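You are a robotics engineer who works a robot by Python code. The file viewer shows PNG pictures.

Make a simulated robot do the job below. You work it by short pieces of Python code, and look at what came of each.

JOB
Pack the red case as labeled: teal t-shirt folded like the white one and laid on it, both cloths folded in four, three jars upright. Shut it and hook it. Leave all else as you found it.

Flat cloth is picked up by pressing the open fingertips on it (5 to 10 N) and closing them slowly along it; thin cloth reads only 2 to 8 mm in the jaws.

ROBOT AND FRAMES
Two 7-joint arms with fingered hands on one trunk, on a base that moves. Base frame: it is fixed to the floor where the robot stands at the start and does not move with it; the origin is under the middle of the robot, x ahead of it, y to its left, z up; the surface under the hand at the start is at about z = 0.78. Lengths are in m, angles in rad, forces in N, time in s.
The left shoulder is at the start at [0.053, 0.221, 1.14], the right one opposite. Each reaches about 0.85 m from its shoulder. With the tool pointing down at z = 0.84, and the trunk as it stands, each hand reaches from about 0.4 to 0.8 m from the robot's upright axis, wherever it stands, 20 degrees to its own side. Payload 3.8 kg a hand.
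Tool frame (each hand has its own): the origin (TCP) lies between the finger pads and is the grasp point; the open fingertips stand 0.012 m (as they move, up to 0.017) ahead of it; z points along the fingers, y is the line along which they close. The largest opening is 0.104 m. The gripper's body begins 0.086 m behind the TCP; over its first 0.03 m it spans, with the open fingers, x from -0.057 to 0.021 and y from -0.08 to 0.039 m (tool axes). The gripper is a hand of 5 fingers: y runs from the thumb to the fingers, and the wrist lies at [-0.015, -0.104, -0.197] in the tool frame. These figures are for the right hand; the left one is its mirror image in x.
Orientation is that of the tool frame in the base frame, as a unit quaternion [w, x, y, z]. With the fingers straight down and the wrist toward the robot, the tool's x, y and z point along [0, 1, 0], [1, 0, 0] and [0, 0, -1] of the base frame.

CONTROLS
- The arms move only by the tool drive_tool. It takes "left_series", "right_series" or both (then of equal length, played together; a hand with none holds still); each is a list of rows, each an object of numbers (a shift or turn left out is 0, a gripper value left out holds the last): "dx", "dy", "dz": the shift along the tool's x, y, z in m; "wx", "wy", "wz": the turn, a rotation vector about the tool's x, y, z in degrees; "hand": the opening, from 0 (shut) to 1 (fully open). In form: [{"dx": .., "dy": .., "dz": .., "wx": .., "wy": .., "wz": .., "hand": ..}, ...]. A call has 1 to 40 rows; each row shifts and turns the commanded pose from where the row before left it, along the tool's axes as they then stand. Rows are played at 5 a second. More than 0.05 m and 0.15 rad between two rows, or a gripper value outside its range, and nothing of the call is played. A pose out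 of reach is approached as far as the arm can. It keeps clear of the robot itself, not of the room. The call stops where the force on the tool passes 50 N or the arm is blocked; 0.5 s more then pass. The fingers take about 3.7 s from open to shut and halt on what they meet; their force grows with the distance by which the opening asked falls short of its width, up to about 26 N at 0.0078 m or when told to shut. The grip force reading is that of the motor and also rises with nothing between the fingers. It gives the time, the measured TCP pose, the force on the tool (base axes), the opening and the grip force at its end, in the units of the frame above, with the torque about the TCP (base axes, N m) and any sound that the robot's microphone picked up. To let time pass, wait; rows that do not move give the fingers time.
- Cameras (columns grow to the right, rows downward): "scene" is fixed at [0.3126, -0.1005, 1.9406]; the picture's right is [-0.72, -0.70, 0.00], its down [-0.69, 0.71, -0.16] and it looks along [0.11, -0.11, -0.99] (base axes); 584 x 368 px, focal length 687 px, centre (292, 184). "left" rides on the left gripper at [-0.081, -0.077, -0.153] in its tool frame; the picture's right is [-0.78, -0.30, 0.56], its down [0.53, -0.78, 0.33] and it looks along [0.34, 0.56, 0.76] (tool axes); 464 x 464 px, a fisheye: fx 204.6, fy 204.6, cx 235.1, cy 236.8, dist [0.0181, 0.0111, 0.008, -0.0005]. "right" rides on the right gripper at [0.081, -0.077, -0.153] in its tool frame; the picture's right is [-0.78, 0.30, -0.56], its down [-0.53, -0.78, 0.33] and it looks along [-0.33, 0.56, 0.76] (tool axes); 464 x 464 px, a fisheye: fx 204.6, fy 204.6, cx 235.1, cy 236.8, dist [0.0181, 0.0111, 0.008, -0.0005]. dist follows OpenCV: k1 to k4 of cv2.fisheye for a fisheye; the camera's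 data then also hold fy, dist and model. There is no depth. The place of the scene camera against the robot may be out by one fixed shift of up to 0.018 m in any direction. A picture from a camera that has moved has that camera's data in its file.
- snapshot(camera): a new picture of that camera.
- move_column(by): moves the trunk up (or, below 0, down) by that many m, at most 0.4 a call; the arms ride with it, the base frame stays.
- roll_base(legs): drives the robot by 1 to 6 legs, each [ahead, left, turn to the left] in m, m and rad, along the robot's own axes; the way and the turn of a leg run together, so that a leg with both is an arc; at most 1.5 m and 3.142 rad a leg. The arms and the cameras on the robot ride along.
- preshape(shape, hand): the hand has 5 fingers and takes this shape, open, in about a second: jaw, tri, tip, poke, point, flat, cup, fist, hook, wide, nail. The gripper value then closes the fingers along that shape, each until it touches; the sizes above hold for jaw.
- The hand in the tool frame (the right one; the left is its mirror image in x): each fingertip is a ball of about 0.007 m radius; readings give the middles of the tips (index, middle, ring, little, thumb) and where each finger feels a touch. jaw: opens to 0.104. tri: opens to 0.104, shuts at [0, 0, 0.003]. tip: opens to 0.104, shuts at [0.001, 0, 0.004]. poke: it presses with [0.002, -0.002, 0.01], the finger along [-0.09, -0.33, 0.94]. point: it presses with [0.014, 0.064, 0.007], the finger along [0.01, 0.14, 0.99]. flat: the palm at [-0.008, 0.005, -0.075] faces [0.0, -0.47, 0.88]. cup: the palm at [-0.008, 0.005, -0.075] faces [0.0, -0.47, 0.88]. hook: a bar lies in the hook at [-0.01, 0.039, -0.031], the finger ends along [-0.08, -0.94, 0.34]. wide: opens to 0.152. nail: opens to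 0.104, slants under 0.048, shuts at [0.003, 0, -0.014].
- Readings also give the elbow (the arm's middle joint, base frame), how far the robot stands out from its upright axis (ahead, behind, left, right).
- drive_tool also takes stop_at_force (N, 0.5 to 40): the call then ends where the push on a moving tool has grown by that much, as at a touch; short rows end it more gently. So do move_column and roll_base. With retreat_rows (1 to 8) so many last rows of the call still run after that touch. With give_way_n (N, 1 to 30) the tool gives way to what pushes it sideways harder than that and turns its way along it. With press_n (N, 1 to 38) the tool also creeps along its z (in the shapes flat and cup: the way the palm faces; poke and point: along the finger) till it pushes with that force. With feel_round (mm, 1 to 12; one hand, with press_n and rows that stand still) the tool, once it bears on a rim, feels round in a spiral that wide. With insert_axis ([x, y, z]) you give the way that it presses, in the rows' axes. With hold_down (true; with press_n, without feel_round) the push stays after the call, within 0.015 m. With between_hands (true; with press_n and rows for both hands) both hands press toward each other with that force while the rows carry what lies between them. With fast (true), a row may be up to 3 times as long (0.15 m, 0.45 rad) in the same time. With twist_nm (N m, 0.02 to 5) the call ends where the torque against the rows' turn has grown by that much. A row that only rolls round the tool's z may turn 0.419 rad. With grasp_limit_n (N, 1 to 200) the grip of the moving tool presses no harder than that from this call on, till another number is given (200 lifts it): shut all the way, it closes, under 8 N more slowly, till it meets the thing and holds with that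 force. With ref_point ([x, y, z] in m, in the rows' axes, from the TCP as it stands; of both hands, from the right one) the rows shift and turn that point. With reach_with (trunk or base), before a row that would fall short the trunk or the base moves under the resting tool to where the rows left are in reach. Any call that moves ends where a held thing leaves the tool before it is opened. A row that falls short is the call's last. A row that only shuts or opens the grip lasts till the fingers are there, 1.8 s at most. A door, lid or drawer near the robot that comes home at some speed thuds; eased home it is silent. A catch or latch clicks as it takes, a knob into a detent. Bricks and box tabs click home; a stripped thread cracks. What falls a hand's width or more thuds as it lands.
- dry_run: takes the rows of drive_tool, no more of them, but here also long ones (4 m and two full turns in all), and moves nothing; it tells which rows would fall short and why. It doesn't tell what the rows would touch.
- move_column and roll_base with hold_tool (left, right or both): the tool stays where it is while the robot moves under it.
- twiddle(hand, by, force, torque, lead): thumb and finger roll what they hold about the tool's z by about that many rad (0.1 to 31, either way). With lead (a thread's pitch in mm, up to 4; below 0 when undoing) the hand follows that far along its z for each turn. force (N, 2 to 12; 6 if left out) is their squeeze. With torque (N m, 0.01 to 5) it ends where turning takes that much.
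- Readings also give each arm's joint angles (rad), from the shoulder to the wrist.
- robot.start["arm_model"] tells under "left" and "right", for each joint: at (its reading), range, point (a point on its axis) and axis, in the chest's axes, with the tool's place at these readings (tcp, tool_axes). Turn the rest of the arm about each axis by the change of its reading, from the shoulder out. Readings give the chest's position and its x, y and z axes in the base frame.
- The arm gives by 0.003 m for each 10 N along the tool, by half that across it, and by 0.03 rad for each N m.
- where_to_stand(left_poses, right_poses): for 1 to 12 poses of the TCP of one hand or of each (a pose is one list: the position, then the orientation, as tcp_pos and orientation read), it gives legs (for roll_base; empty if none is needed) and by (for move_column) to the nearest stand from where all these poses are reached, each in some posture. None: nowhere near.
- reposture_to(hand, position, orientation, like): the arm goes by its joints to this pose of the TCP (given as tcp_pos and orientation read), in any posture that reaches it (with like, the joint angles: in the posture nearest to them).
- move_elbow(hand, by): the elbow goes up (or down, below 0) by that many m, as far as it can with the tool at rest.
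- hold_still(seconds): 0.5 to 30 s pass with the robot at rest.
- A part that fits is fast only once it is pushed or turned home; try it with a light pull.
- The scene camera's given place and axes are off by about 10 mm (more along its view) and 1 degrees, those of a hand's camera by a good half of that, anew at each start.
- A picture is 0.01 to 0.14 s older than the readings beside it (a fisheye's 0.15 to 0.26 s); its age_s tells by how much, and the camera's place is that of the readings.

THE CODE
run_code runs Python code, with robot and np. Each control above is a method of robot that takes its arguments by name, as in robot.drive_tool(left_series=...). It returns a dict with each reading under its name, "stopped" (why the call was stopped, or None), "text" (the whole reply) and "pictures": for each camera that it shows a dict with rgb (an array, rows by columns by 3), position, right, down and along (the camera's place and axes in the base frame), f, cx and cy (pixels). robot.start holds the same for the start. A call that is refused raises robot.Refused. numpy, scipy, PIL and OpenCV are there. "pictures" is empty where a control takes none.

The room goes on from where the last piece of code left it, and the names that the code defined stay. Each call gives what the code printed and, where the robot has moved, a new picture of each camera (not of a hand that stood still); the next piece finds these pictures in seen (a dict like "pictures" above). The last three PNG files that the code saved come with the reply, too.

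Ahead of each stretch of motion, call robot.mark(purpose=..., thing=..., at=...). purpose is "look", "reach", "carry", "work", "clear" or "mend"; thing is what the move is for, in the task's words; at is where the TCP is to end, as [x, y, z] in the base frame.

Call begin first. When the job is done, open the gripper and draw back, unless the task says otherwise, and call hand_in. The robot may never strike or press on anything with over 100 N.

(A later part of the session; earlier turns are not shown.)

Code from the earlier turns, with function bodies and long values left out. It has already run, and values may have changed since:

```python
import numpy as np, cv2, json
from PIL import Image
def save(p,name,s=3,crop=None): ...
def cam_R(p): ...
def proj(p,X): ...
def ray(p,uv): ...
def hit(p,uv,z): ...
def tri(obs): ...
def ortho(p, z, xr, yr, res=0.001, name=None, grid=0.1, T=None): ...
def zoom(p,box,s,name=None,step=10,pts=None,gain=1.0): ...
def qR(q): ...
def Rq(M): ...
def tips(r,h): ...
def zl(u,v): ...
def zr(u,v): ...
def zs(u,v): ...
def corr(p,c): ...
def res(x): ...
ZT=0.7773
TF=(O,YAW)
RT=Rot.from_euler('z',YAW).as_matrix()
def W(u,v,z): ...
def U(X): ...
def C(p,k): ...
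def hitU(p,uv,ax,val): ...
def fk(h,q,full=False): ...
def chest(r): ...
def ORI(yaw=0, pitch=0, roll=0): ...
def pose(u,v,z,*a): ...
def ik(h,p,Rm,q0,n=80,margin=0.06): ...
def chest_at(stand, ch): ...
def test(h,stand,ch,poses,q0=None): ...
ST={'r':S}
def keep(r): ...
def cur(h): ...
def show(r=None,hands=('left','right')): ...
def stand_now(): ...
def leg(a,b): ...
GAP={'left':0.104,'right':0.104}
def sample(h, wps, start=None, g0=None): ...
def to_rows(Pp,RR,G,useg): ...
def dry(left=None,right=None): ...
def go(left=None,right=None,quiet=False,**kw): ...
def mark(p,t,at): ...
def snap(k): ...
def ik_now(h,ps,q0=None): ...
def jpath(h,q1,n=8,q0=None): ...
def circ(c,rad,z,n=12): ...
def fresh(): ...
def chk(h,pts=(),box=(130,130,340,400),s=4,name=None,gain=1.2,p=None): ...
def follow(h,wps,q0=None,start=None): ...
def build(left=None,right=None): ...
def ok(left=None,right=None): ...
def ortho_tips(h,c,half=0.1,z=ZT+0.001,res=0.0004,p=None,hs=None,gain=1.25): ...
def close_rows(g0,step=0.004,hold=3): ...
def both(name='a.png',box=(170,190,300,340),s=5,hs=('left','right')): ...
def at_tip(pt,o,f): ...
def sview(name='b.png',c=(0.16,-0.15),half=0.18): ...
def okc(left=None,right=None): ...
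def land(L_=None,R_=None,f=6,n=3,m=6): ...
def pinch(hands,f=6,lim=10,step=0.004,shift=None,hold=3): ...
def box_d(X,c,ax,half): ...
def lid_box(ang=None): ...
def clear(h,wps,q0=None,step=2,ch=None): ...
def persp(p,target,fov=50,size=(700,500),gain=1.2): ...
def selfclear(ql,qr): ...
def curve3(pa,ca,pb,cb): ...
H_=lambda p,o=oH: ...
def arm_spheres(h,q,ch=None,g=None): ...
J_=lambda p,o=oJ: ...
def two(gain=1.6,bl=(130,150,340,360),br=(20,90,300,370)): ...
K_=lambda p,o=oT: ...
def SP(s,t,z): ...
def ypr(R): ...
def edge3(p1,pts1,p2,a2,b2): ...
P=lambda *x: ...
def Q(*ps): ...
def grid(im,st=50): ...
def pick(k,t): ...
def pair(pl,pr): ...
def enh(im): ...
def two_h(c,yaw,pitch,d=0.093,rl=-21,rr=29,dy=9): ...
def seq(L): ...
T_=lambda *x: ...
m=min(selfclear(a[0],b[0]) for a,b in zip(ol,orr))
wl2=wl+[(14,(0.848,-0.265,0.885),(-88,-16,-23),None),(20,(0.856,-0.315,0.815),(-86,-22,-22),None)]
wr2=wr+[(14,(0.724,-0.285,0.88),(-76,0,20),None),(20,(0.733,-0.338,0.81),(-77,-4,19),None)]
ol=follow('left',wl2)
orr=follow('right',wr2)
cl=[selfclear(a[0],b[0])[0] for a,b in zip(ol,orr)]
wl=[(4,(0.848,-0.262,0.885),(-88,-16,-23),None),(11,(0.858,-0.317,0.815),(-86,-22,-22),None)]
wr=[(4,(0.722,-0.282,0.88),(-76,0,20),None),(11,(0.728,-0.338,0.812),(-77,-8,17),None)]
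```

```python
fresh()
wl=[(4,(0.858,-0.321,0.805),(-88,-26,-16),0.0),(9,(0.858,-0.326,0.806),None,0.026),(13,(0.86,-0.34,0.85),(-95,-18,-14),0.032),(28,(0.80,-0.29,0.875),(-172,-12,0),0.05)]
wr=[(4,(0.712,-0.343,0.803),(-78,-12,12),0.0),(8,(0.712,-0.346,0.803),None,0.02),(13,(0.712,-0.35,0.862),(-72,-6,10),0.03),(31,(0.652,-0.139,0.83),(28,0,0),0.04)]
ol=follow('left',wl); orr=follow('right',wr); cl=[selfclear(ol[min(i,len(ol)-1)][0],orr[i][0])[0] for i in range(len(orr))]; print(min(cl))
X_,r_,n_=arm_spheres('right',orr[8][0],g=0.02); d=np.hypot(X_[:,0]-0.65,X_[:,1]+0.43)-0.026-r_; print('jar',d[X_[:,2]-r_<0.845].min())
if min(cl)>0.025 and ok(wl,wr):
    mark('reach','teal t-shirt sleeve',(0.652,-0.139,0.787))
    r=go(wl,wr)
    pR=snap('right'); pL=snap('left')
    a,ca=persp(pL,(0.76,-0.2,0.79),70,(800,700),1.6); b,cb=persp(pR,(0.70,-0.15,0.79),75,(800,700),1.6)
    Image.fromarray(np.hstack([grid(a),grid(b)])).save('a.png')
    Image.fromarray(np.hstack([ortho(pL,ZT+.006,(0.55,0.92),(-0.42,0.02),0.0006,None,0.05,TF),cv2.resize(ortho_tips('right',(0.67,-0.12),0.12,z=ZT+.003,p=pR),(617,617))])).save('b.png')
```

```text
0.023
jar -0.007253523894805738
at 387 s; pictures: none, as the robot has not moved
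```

```python
p1=pick('right',343.0); p2=pick('right',273.7); p3=pick('left',343.0)
Image.fromarray(np.hstack([ortho(p,0.8403,(0.58,0.72),(-0.50,-0.36),0.0003,None,0.02,TF) for p in(p1,p2,p3)])).save('a.png')
def jar_clear(h,q,g,c=(0.652,-0.432)):
    X_,r_,n_=arm_spheres(h,q,g=g); dh=np.maximum(np.hypot(X_[:,0]-c[0],X_[:,1]-c[1])-0.026,0); dz=np.maximum(X_[:,2]-0.841,0); return round((np.hypot(dh,dz)-r_).min(),3)
print('now',jar_clear('right',np.array(ST['r']['right_joint angles']),0.0))
wl=[(4,(0.858,-0.321,0.805),(-88,-26,-20),0.0),(9,(0.858,-0.326,0.806),None,0.026),(13,(0.86,-0.34,0.85),(-95,-18,-20),0.032),(30,(0.81,-0.29,0.875),(-172,-12,0),0.05)]
wr=[(4,(0.714,-0.341,0.803),(-70,-4,10),0.0),(8,(0.714,-0.341,0.803),None,0.018),(13,(0.712,-0.342,0.862),(-66,-2,10),0.028),(30,(0.652,-0.139,0.83),(28,0,0),0.04)]
ol=follow('left',wl); orr=follow('right',wr); cl=[selfclear(ol[min(i,len(ol)-1)][0],orr[i][0])[0] for i in range(len(orr))]; print(min(cl),[jar_clear('right',q,0.02) for q,e in orr[:16:2]])
```

```text
now 0.013
0.043 [np.float64(0.01), np.float64(0.006), np.float64(0.003), np.float64(0.003), np.float64(0.003), np.float64(0.01), np.float64(0.024), np.float64(0.027)]
at 387 s; pictures: a.png
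```

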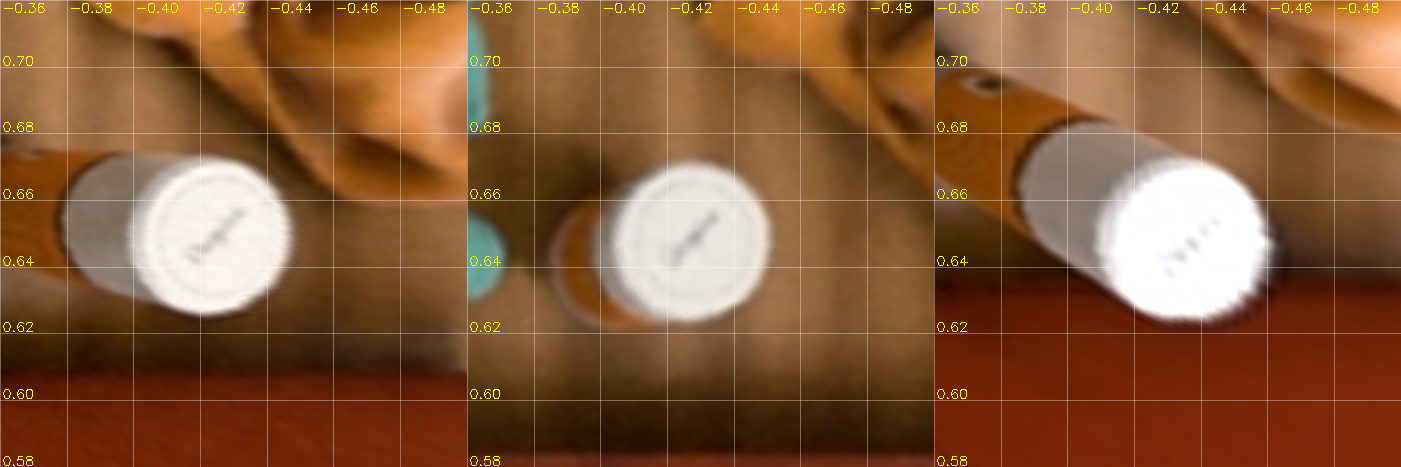

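```python
JC=(0.648,-0.426)
wl=[(4,(0.860,-0.321,0.805),(-90,-26,-24),0.0),(9,(0.860,-0.326,0.806),None,0.026),(13,(0.865,-0.34,0.85),(-97,-18,-22),0.032),(30,(0.81,-0.29,0.875),(-172,-12,0),0.05)]
wr=[(4,(0.718,-0.339,0.804),(-84,10,12),0.0),(8,(0.718,-0.339,0.804),None,0.018),(13,(0.716,-0.341,0.862),(-78,8,12),0.028),(32,(0.652,-0.139,0.83),(28,0,0),0.04)]
ol=follow('left',wl); orr=follow('right',wr); cl=[selfclear(ol[min(i,len(ol)-1)][0],orr[i][0])[0] for i in range(len(orr))]; jc=[jar_clear('right',q,0.0 if i<5 else 0.02,JC) for i,(q,e) in enumerate(orr[:18])]; print(min(cl),np.array(jc))
if min(cl)>0.025 and min(jc[2:])>0.008 and ok(wl,wr):
    mark('reach','teal t-shirt sleeve',(0.652,-0.139,0.787))
    r=go(wl,wr)
    pR=snap('right'); pL=snap('left')
    a,ca=persp(pL,(0.76,-0.2,0.79),70,(800,700),1.6); b,cb=persp(pR,(0.70,-0.15,0.79),75,(800,700),1.6)
    Image.fromarray(np.hstack([grid(a),grid(b)])).save('a.png')
    Image.fromarray(np.hstack([ortho(pL,ZT+.006,(0.55,0.92),(-0.42,0.02),0.0006,None,0.05,TF),cv2.resize(ortho_tips('right',(0.67,-0.12),0.12,z=ZT+.003,p=pR),(617,617))])).save('b.png')
```

```text
0.043 [0.012 0.011 0.012 0.014 0.016 0.011 0.011 0.011 0.011 0.013 0.019 0.022 0.029 0.029 0.029 0.031 0.034 0.04 ]
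left [ 0.81   -0.2895  0.8755] [-171.9  -11.8    0.1] F [ 0.1  0.6 -0.2] gap 0.049 gf 0.0 q [ 1.28  0.71 -1.05  1.36  1.54 -1.43 -0.88]
right [ 0.6515 -0.139   0.8308] [27.9  0.1  0.2] F [0.3 0.2 0.2] gap 0.0392 gf 0.2 q [ 1.39  0.52 -1.48  1.65  1.84 -1.16 -1.08]
at 395 s; pictures: scene, right, left, a.png, b.png
```

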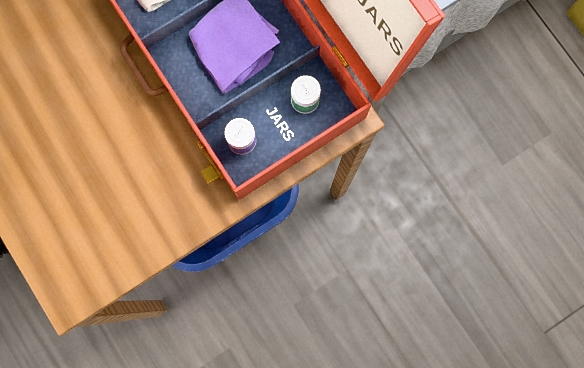

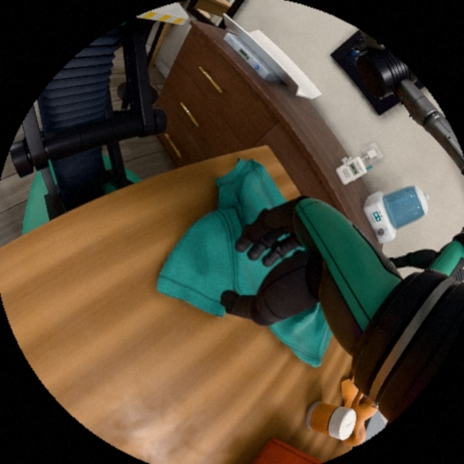

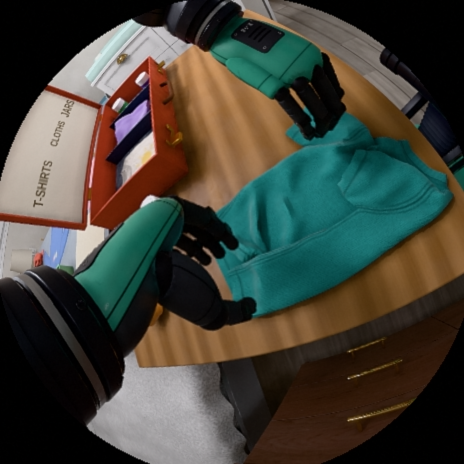

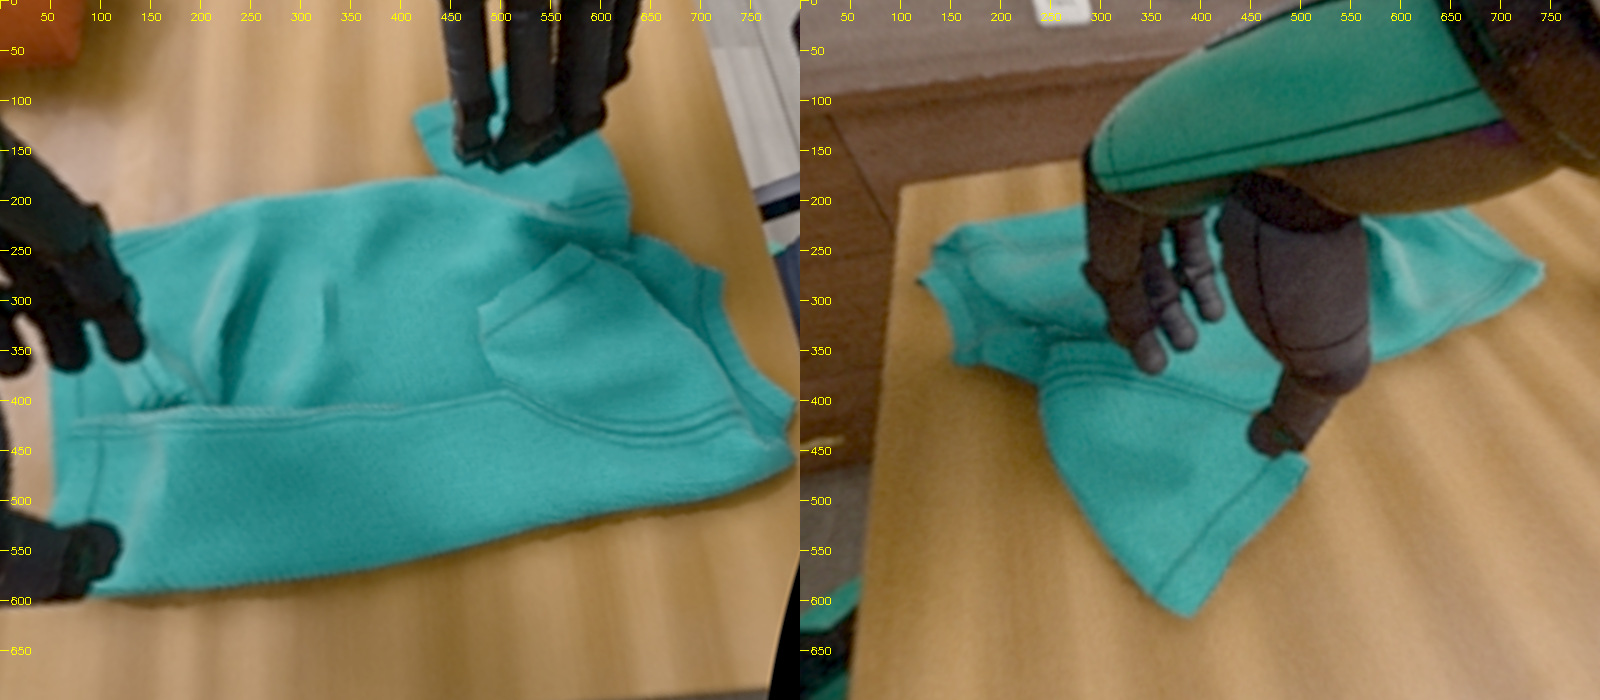

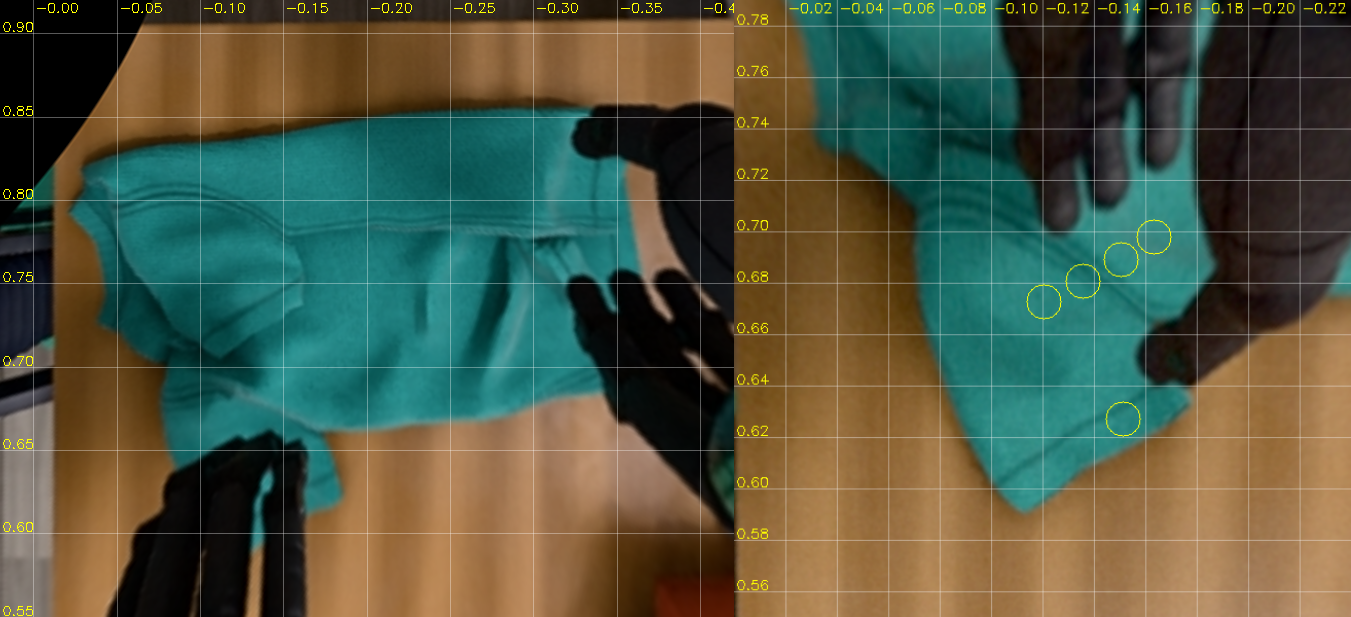

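```python
fresh()
r=land(None,(0.650,-0.124,0.793),f=6,n=4,m=6)
r=pinch(['right'],6,8,shift={'right':(0.0135,0.007,0)})
mark('work','teal t-shirt: draw the shoulder out',(0.625,-0.108,0.805))
r=go(None,[(2,(0.661,-0.117,0.80),None,None),(7,(0.625,-0.108,0.806),(10,0,0),None)])
pR=snap('right'); pL=snap('left')
a,ca=persp(pL,(0.76,-0.2,0.79),70,(800,700),1.6); b,cb=persp(pR,(0.70,-0.12,0.79),75,(800,700),1.6)
Image.fromarray(np.hstack([grid(a),grid(b)])).save('a.png')
Image.fromarray(ortho(pL,ZT+.006,(0.55,0.92),(-0.42,0.02),0.0006,None,0.05,TF)).save('b.png')
```

```text
right [ 0.6507 -0.124   0.7884] [27.9  0.3  0.2] F [-0.2  0.9  6. ] gap 0.0403 gf 0.1 q [ 1.31  0.53 -1.51  1.65  1.78 -1.1  -1.1 ]
right [ 0.6643 -0.117   0.7874] [27.9  0.3  0.2] F [-0.8  0.5  8.7] gap 0.0106 gf 8.1 q [ 1.3   0.5  -1.52  1.66  1.76 -1.08 -1.07]
right tips [0.0063, 0.0085, 0.0033] [-0.0113, 0.0097, 0.0034] [0.0013, -0.0074, 0.0013]
right [ 0.6242 -0.1084  0.8035] [10.  -0.4 -0.3] F [0.9 0.3 0.5] gap 0.0095 gf 8.0 q [ 1.3   0.73 -1.52  1.92  1.6  -0.94 -0.7 ]
at 403 s; pictures: scene, right, a.png, b.png
```

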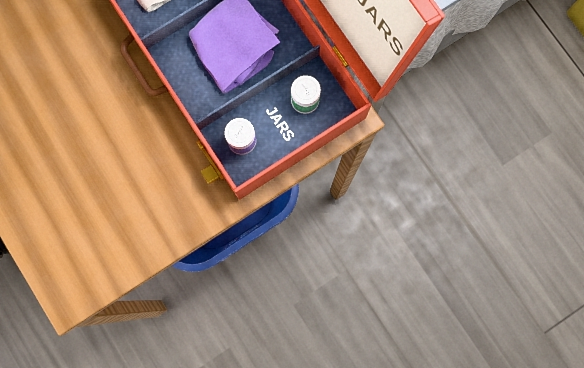

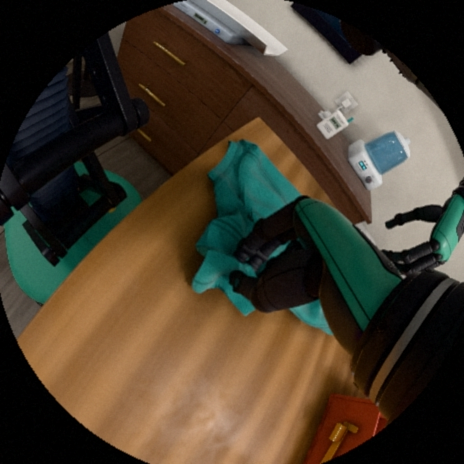

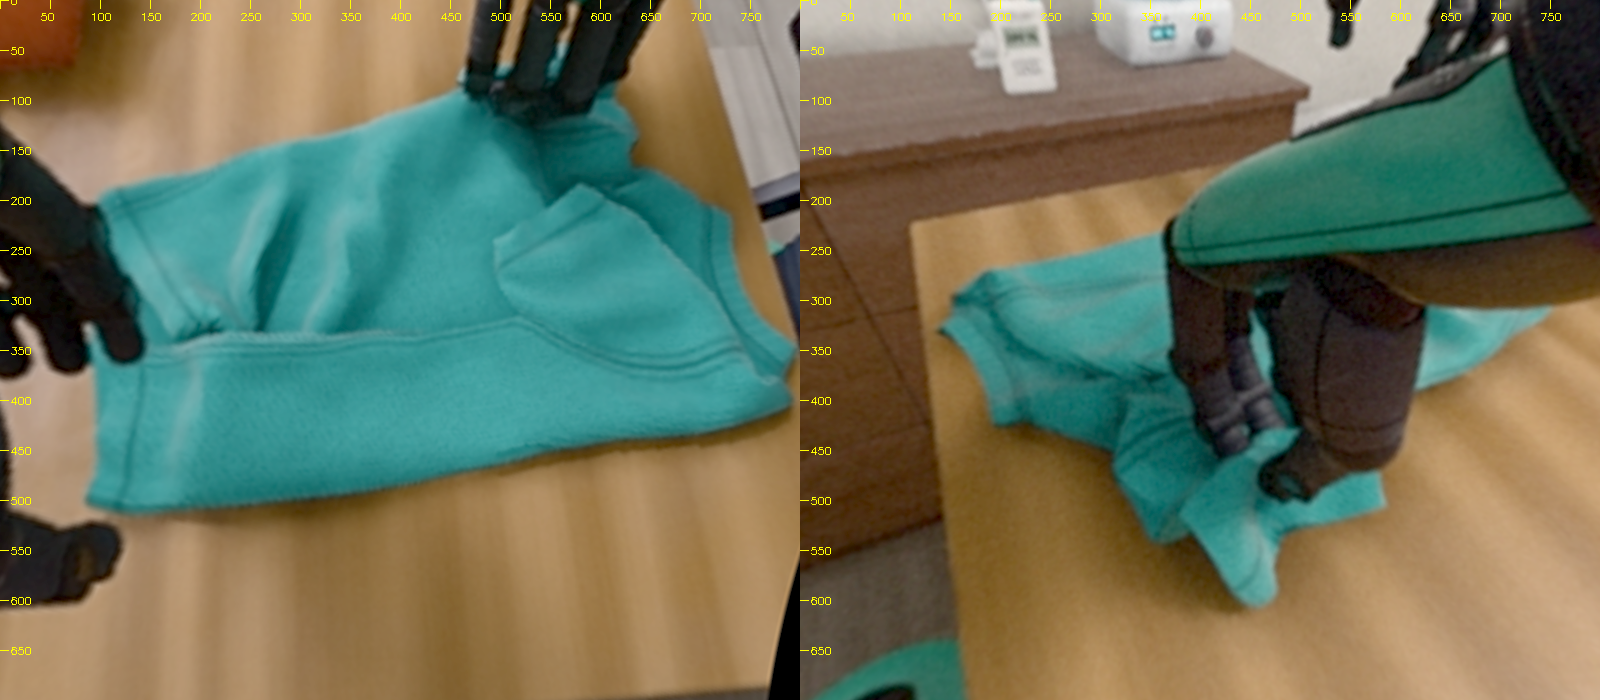

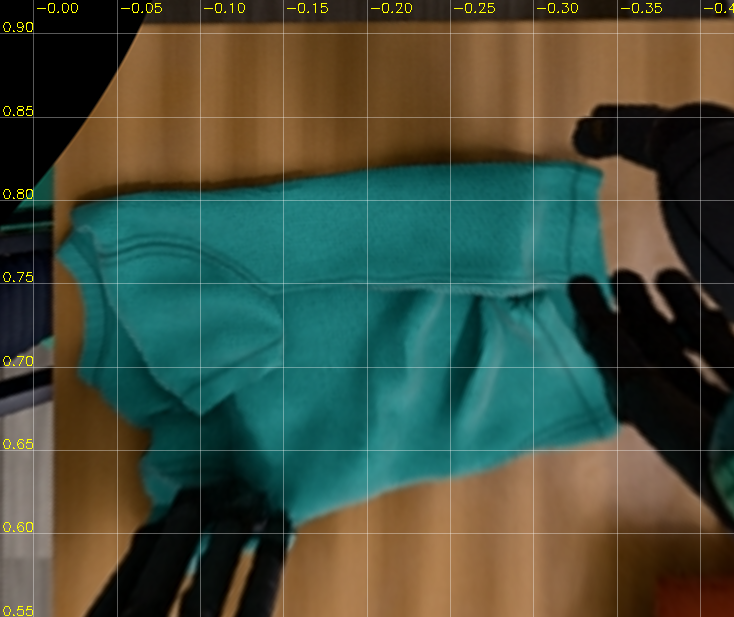

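```python
fresh()
oL=(188,-30,-9); fL=(0.010,0.032,0.004)
M_=lambda *x: tuple(at_tip(x,oL,fL))
wr=[(4,(0.635,-0.112,0.835),(6,4,-8),None),(11,(0.675,-0.122,0.875),(0,16,-26),None)]
wl=[(4,None,None,None),(14,M_(0.645,-0.27,0.835),oL,0.05),(18,M_(0.645,-0.27,0.788),oL,None),(21,M_(0.675,-0.27,0.787),oL,None),(25,M_(0.68,-0.312,0.789),oL,None)]
ol=follow('left',wl); orr=follow('right',wr); cl=[selfclear(ol[i][0],orr[min(i,len(orr)-1)][0]) for i in range(len(ol))]; print(min(cl),cl[18],cl[-1])
print([jar_clear('left',q,0.05,JC) for q,e in ol[12::3]]); GAP['left']=0.05; clear('left',wl,step=5); print(orr[-1],ok(wl,wr))
```

```text
(np.float64(0.04), 'cam', 'finger') (np.float64(0.044), 'cam', 'palm') (np.float64(0.078), 'cam', 'finger')
[np.float64(0.075), np.float64(0.077), np.float64(0.072), np.float64(0.067), np.float64(0.034)]
0 [ 1.29  0.71 -1.05  1.37  1.54 -1.43 -0.88] err 0.000 lid 0.327 finger case 0.174 finger
5 [ 1.29  0.7  -1.06  1.37  1.53 -1.43 -0.87] err 0.000 lid 0.325 finger case 0.170 finger
10 [ 1.38  0.43 -1.19  1.27  1.42 -1.55 -0.6 ] err 0.000 lid 0.301 finger case 0.084 finger
15 [ 1.4   0.24 -1.27  1.11  1.37 -1.59 -0.52] err 0.000 lid 0.299 finger case 0.048 finger
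20 [ 1.34  0.28 -1.29  1.11  1.35 -1.53 -0.57] err 0.000 lid 0.300 finger case 0.062 finger
25 [ 1.4   0.16 -1.28  0.79  1.36 -1.52 -0.75] err 0.000 lid 0.263 finger case 0.057 finger
(array([ 1.1453,  0.8475, -1.4131,  2.2685,  0.753 , -0.6182, -0.0999]), np.float64(1.6035034343246626e-06)) True
at 403 s; pictures: scene
```

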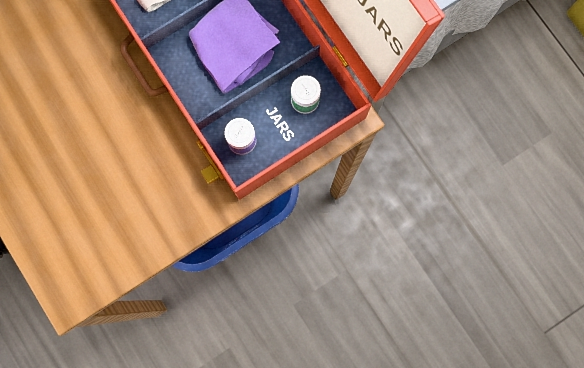

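```python
wl=[(4,None,None,None),(14,M_(0.642,-0.27,0.838),oL,0.05)]
mark('work','teal t-shirt: lift the open side',(0.675,-0.122,0.875))
r=go(wl,wr)
pR=snap('right'); pL=snap('left')
a,ca=persp(pL,(0.68,-0.25,0.81),75,(800,700),1.6); b,cb=persp(pR,(0.70,-0.2,0.81),70,(800,700),1.6)
Image.fromarray(np.hstack([grid(a),grid(b)])).save('a.png')
Image.fromarray(ortho_tips('left',(0.70,-0.22),0.18,z=ZT+.006,res=0.0005,p=pL)).save('b.png'); print(U(pL['position']))
```

```text
left [ 0.6656 -0.2571  0.8581] [-172.3  -30.    -9.1] F [-0.4  0.6  0.5] gap 0.049 gf 0.1 q [ 1.42  0.23 -1.27  1.12  1.39 -1.61 -0.52]
right [ 0.6754 -0.1223  0.875 ] [ -0.2  16.1 -25.8] F [ 0.3  0.9 -0.2] gap 0.0095 gf 8.3 q [ 1.15  0.85 -1.42  2.27  0.75 -0.62 -0.09]
[ 0.6451 -0.2055  1.0363]
at 406 s; pictures: scene, right, left, a.png, b.png
```

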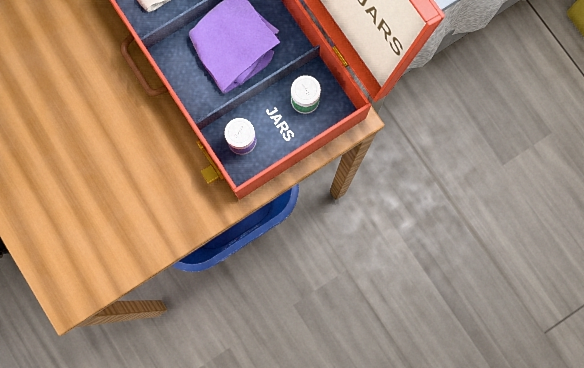

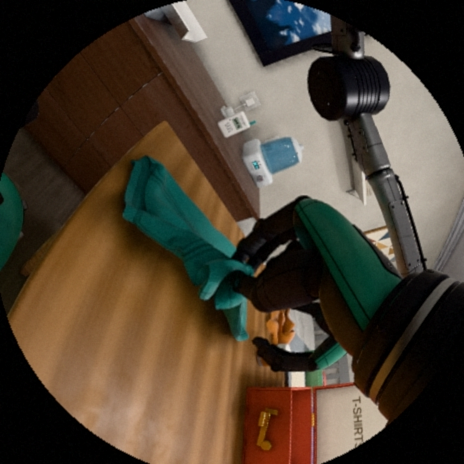

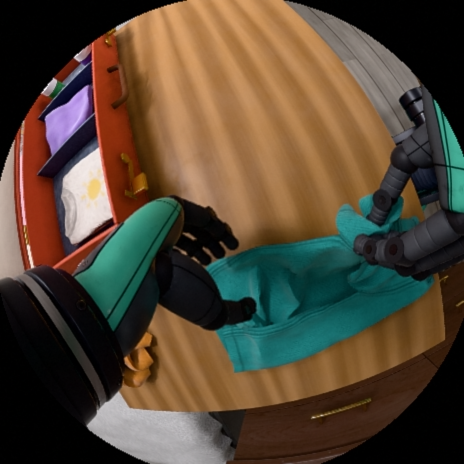

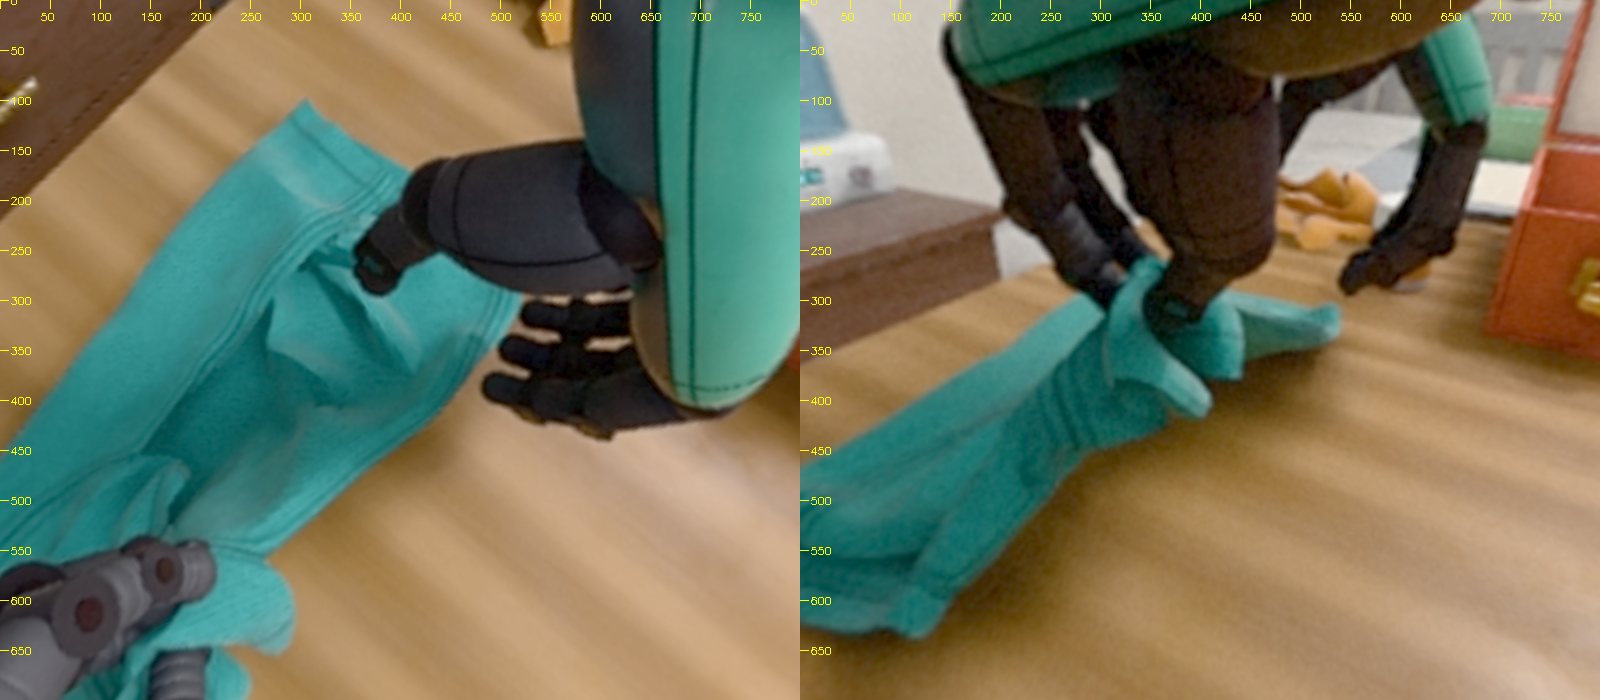

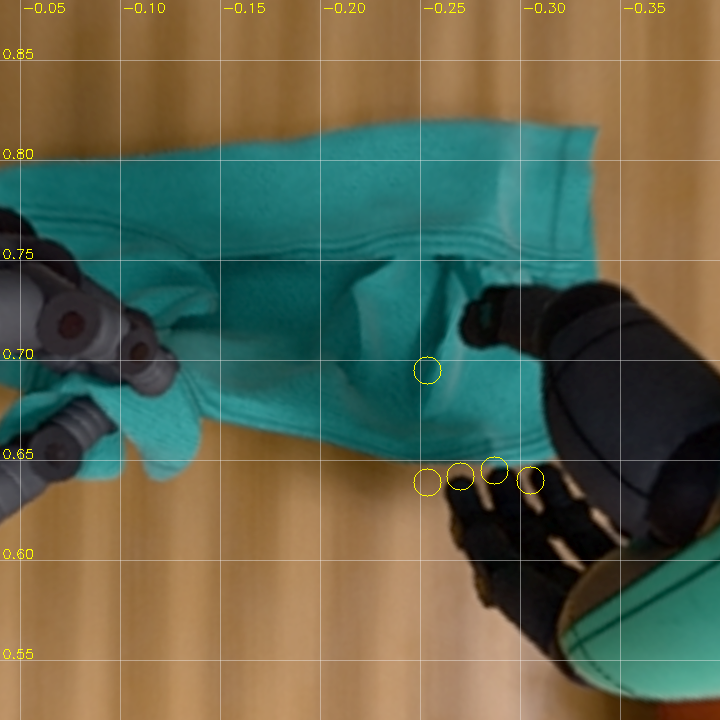

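```python
fresh()
b2,cb2=persp(pR,(0.65,-0.28,0.80),25,(900,700),1.8); im=enh(b2)
for v in(-0.2,-0.24,-0.28,-0.32,-0.34):
    for z in(0.778,0.79,0.80,0.81,0.82):
        q=proj(cb2,W(0.653,v,z)); cv2.circle(im,(int(q[0]),int(q[1])),2,(255,0,255) if z>0.78 else (255,255,0),-1)
    cv2.putText(im,str(v),(int(q[0]),int(q[1])-5),0,.4,(255,255,255),1)
Image.fromarray(grid(im)).save('a.png'); print(U(pR['position']))
```

```text
[0.5743 0.0167 0.9492]
at 406 s; pictures: a.png
```

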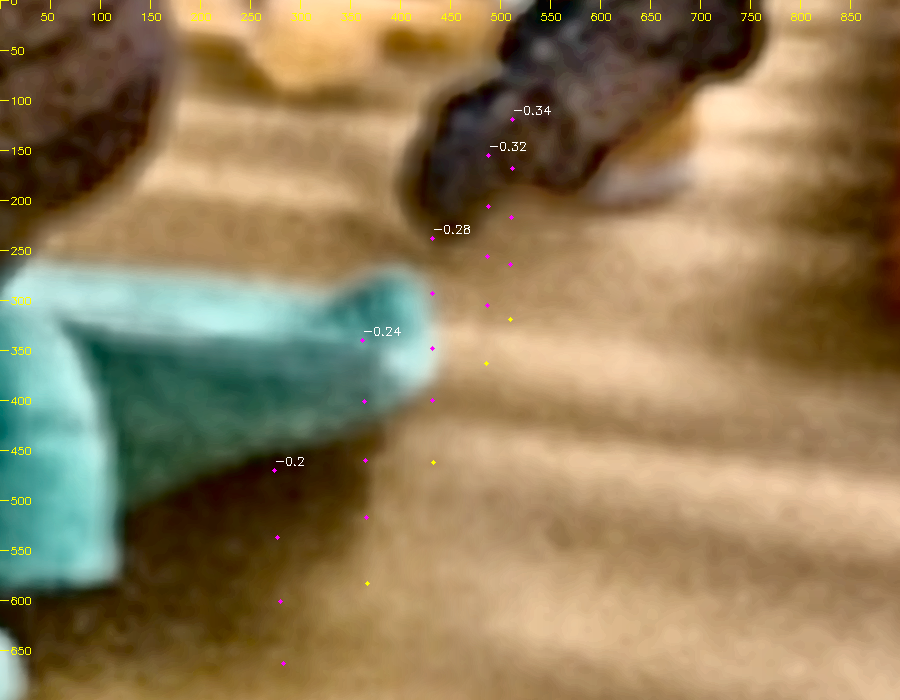

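```python
oL=(186,-31,-8)
wr=[(4,(0.672,-0.117,0.886),(0,18,-30),None)]
wl=[(5,M_(0.634,-0.252,0.792),oL,None),(9,M_(0.668,-0.252,0.785),oL,None),(14,M_(0.668,-0.298,0.786),oL,None),(17,M_(0.668,-0.315,0.791),oL,None)]
ol=follow('left',wl); orr=follow('right',wr); cl=[selfclear(ol[i][0],orr[min(i,len(orr)-1)][0]) for i in range(len(ol))]; print(min(cl))
Rm=RT.T@ORI(*oL); print((np.array(wl[1][1])+np.array(ST['r']['left_fingertips'])@Rm.T).round(3))
if min(cl)[0]>0.022 and ok(wl,wr):
    mark('reach','teal t-shirt hem corner',wl[-1][1])
    r=go(wl,wr)
    pR=snap('right'); pL=snap('left')
    a,ca=persp(pL,(0.68,-0.30,0.80),55,(800,700),1.6); b,cb=persp(pR,(0.66,-0.29,0.80),30,(800,700),1.8)
    Image.fromarray(np.hstack([grid(a),grid(b)])).save('a.png')
```

```text
(np.float64(0.026), 'cam', 'finger')
[[ 0.665 -0.236  0.787]
 [ 0.668 -0.253  0.785]
 [ 0.67  -0.27   0.785]
 [ 0.664 -0.287  0.793]
 [ 0.721 -0.238  0.82 ]]
left [ 0.6916 -0.3031  0.8123] [-174.   -31.2   -8.2] F [-0.2  0.5  0.3] gap 0.049 gf 0.0 q [ 1.42  0.1  -1.27  0.74  1.33 -1.54 -0.79]
right [ 0.672  -0.1164  0.8857] [  0.2  17.7 -30.1] F [0.8 0.6 0.1] gap 0.0095 gf 7.8 q [ 1.09  0.88 -1.38  2.34  0.61 -0.61 -0.03]
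at 410 s; pictures: scene, right, left, a.png
```

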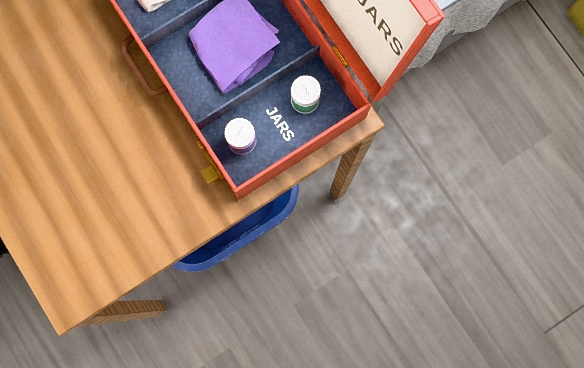

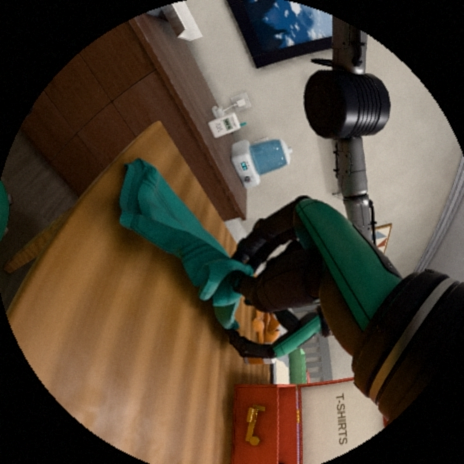

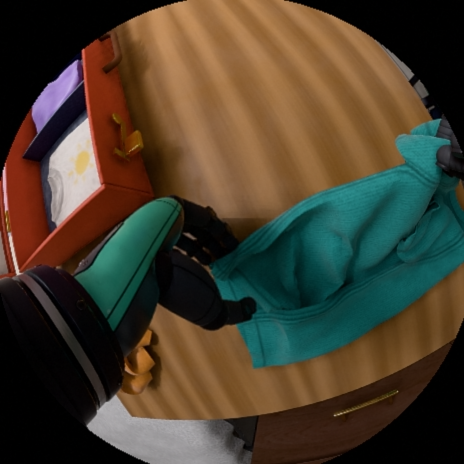

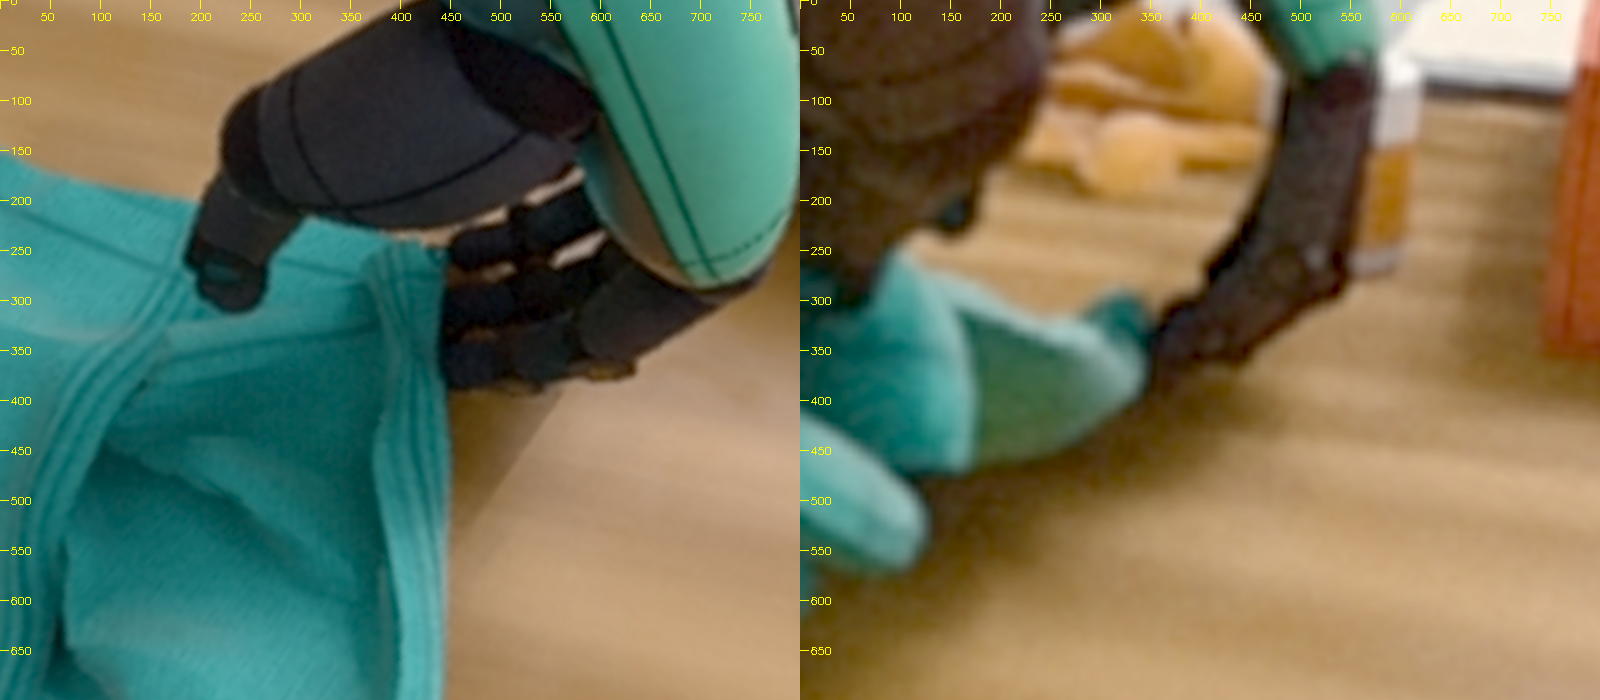

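```python
fresh()
p0=U(cur('left')[0]); p1=at_tip((0.673,-0.315,0.792),oL,(0.010,0.008,0.004))
d=cur('left')[1].T@RT@(p1-p0); n=11
rows=[dict(dx=float(d[0]/n),dy=float(d[1]/n),dz=float(d[2]/n),hand=float(0.05*(1-(i+1)/n)/0.104)) for i in range(n)]+[{'hand':0.0}]*2
r=keep(robot.drive_tool(left_series=rows,grasp_limit_n=6)); GAP['left']=0.0; show(r,['left']); print(r['left_fingertips'])
pR=snap('right'); pL=snap('left')
a,ca=persp(pL,(0.68,-0.30,0.80),55,(800,700),1.6); b,cb=persp(pR,(0.67,-0.29,0.80),30,(800,700),1.8)
Image.fromarray(np.hstack([grid(a),grid(b)])).save('a.png')
Image.fromarray(ortho_tips('left',(0.72,-0.2),0.18,z=ZT+.008,res=0.0005,p=pL)).save('b.png')
```

```text
left [ 0.6764 -0.3057  0.8   ] [-174.2  -31.2   -8. ] F [-0.1  0.7  0.5] gap 0.0 gf 6.0 q [ 1.41  0.02 -1.28  0.62  1.31 -1.5  -0.83]
[[-0.006, 0.0044, 0.0044], [0.0111, -0.0008, 0.0041], [0.0278, -0.0001, 0.0001], [0.0419, 0.0019, -0.0121], [0.0015, -0.0098, 0.0035]]
at 413 s; pictures: scene, left, a.png, b.png
```

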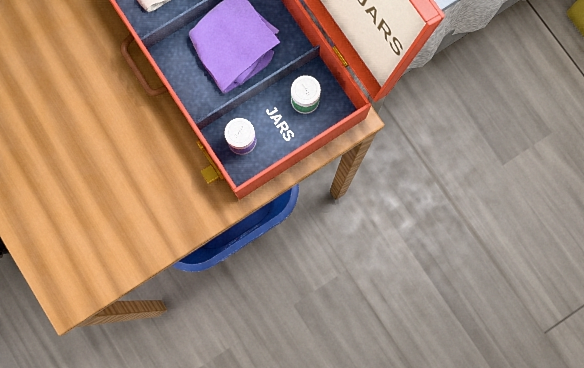

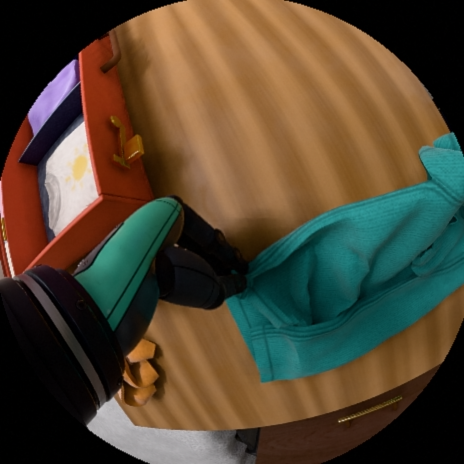

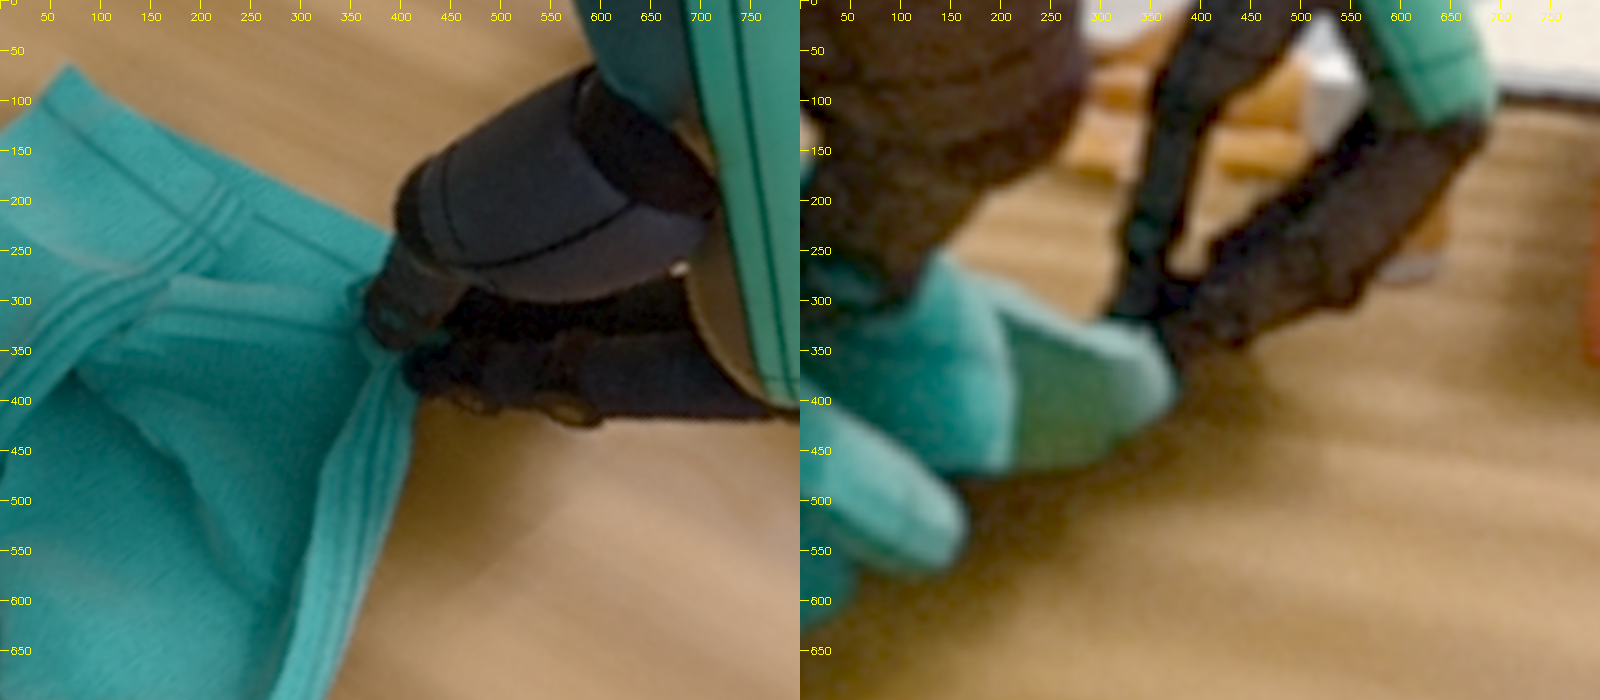

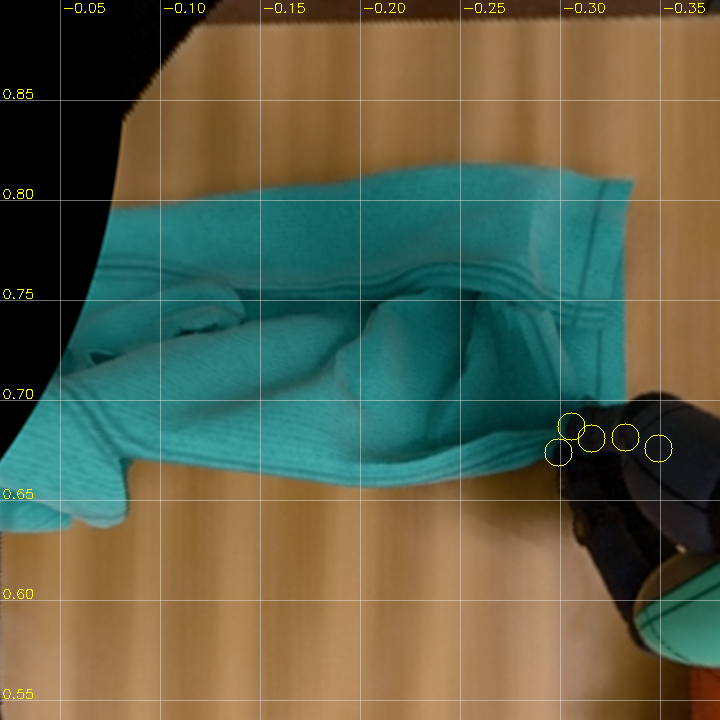

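```python
fresh()
wl=[(3,(0.676,-0.311,0.812),(186,-22,-6),None),(8,(0.694,-0.314,0.824),(186,2,-3),None),(16,(0.724,-0.312,0.806),(186,35,0),None)]
wr=[(3,(0.675,-0.118,0.875),(-3,14,-24),None),(8,(0.695,-0.118,0.858),(-15,0,-12),None),(16,(0.724,-0.112,0.823),(-40,-18,0),None)]
ol=follow('left',wl); orr=follow('right',wr); cl=[selfclear(a[0],b[0]) for a,b in zip(ol,orr)]; print(min(cl),ol[-1],orr[-1])
if min(cl)[0]>0.022 and ok(wl,wr):
    mark('work','teal t-shirt: fold the side in',wl[-1][1])
    r=go(wl,wr)
    pR=snap('right'); pL=snap('left')
    a,ca=persp(pL,(0.74,-0.24,0.79),85,(800,700),1.6); b,cb=persp(pR,(0.74,-0.16,0.79),85,(800,700),1.6)
    Image.fromarray(np.hstack([grid(a),grid(b)])).save('a.png')
    Image.fromarray(np.hstack([ortho(p,ZT+.01,(0.6,0.88),(-0.40,0.02),0.0006,None,0.05,TF) for p in(pL,pR)])).save('b.png')
```

```text
(np.float64(0.067), 'cam', 'finger') (array([ 0.9125,  0.4563, -0.6511,  0.9329,  2.0141, -1.2728, -1.5799]), np.float64(1.1860350150340732e-06)) (array([ 1.2304,  0.2451, -1.3911,  1.788 ,  0.9311, -1.4384,  0.5921]), np.float64(8.504779725811574e-09))
left [ 0.724  -0.3118  0.8065] [-173.8   35.     0.1] F [ 1.4  0.9 -1.8] gap 0.0 gf 3.2 q [ 0.91  0.46 -0.65  0.94  2.01 -1.26 -1.58]
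right [ 0.7239 -0.1126  0.8233] [-39.8 -17.9   0.3] F [0.1 0.  0.8] gap 0.0095 gf 7.7 q [ 1.23  0.25 -1.39  1.79  0.94 -1.43  0.59]
at 417 s; pictures: scene, right, left, a.png, b.png
```

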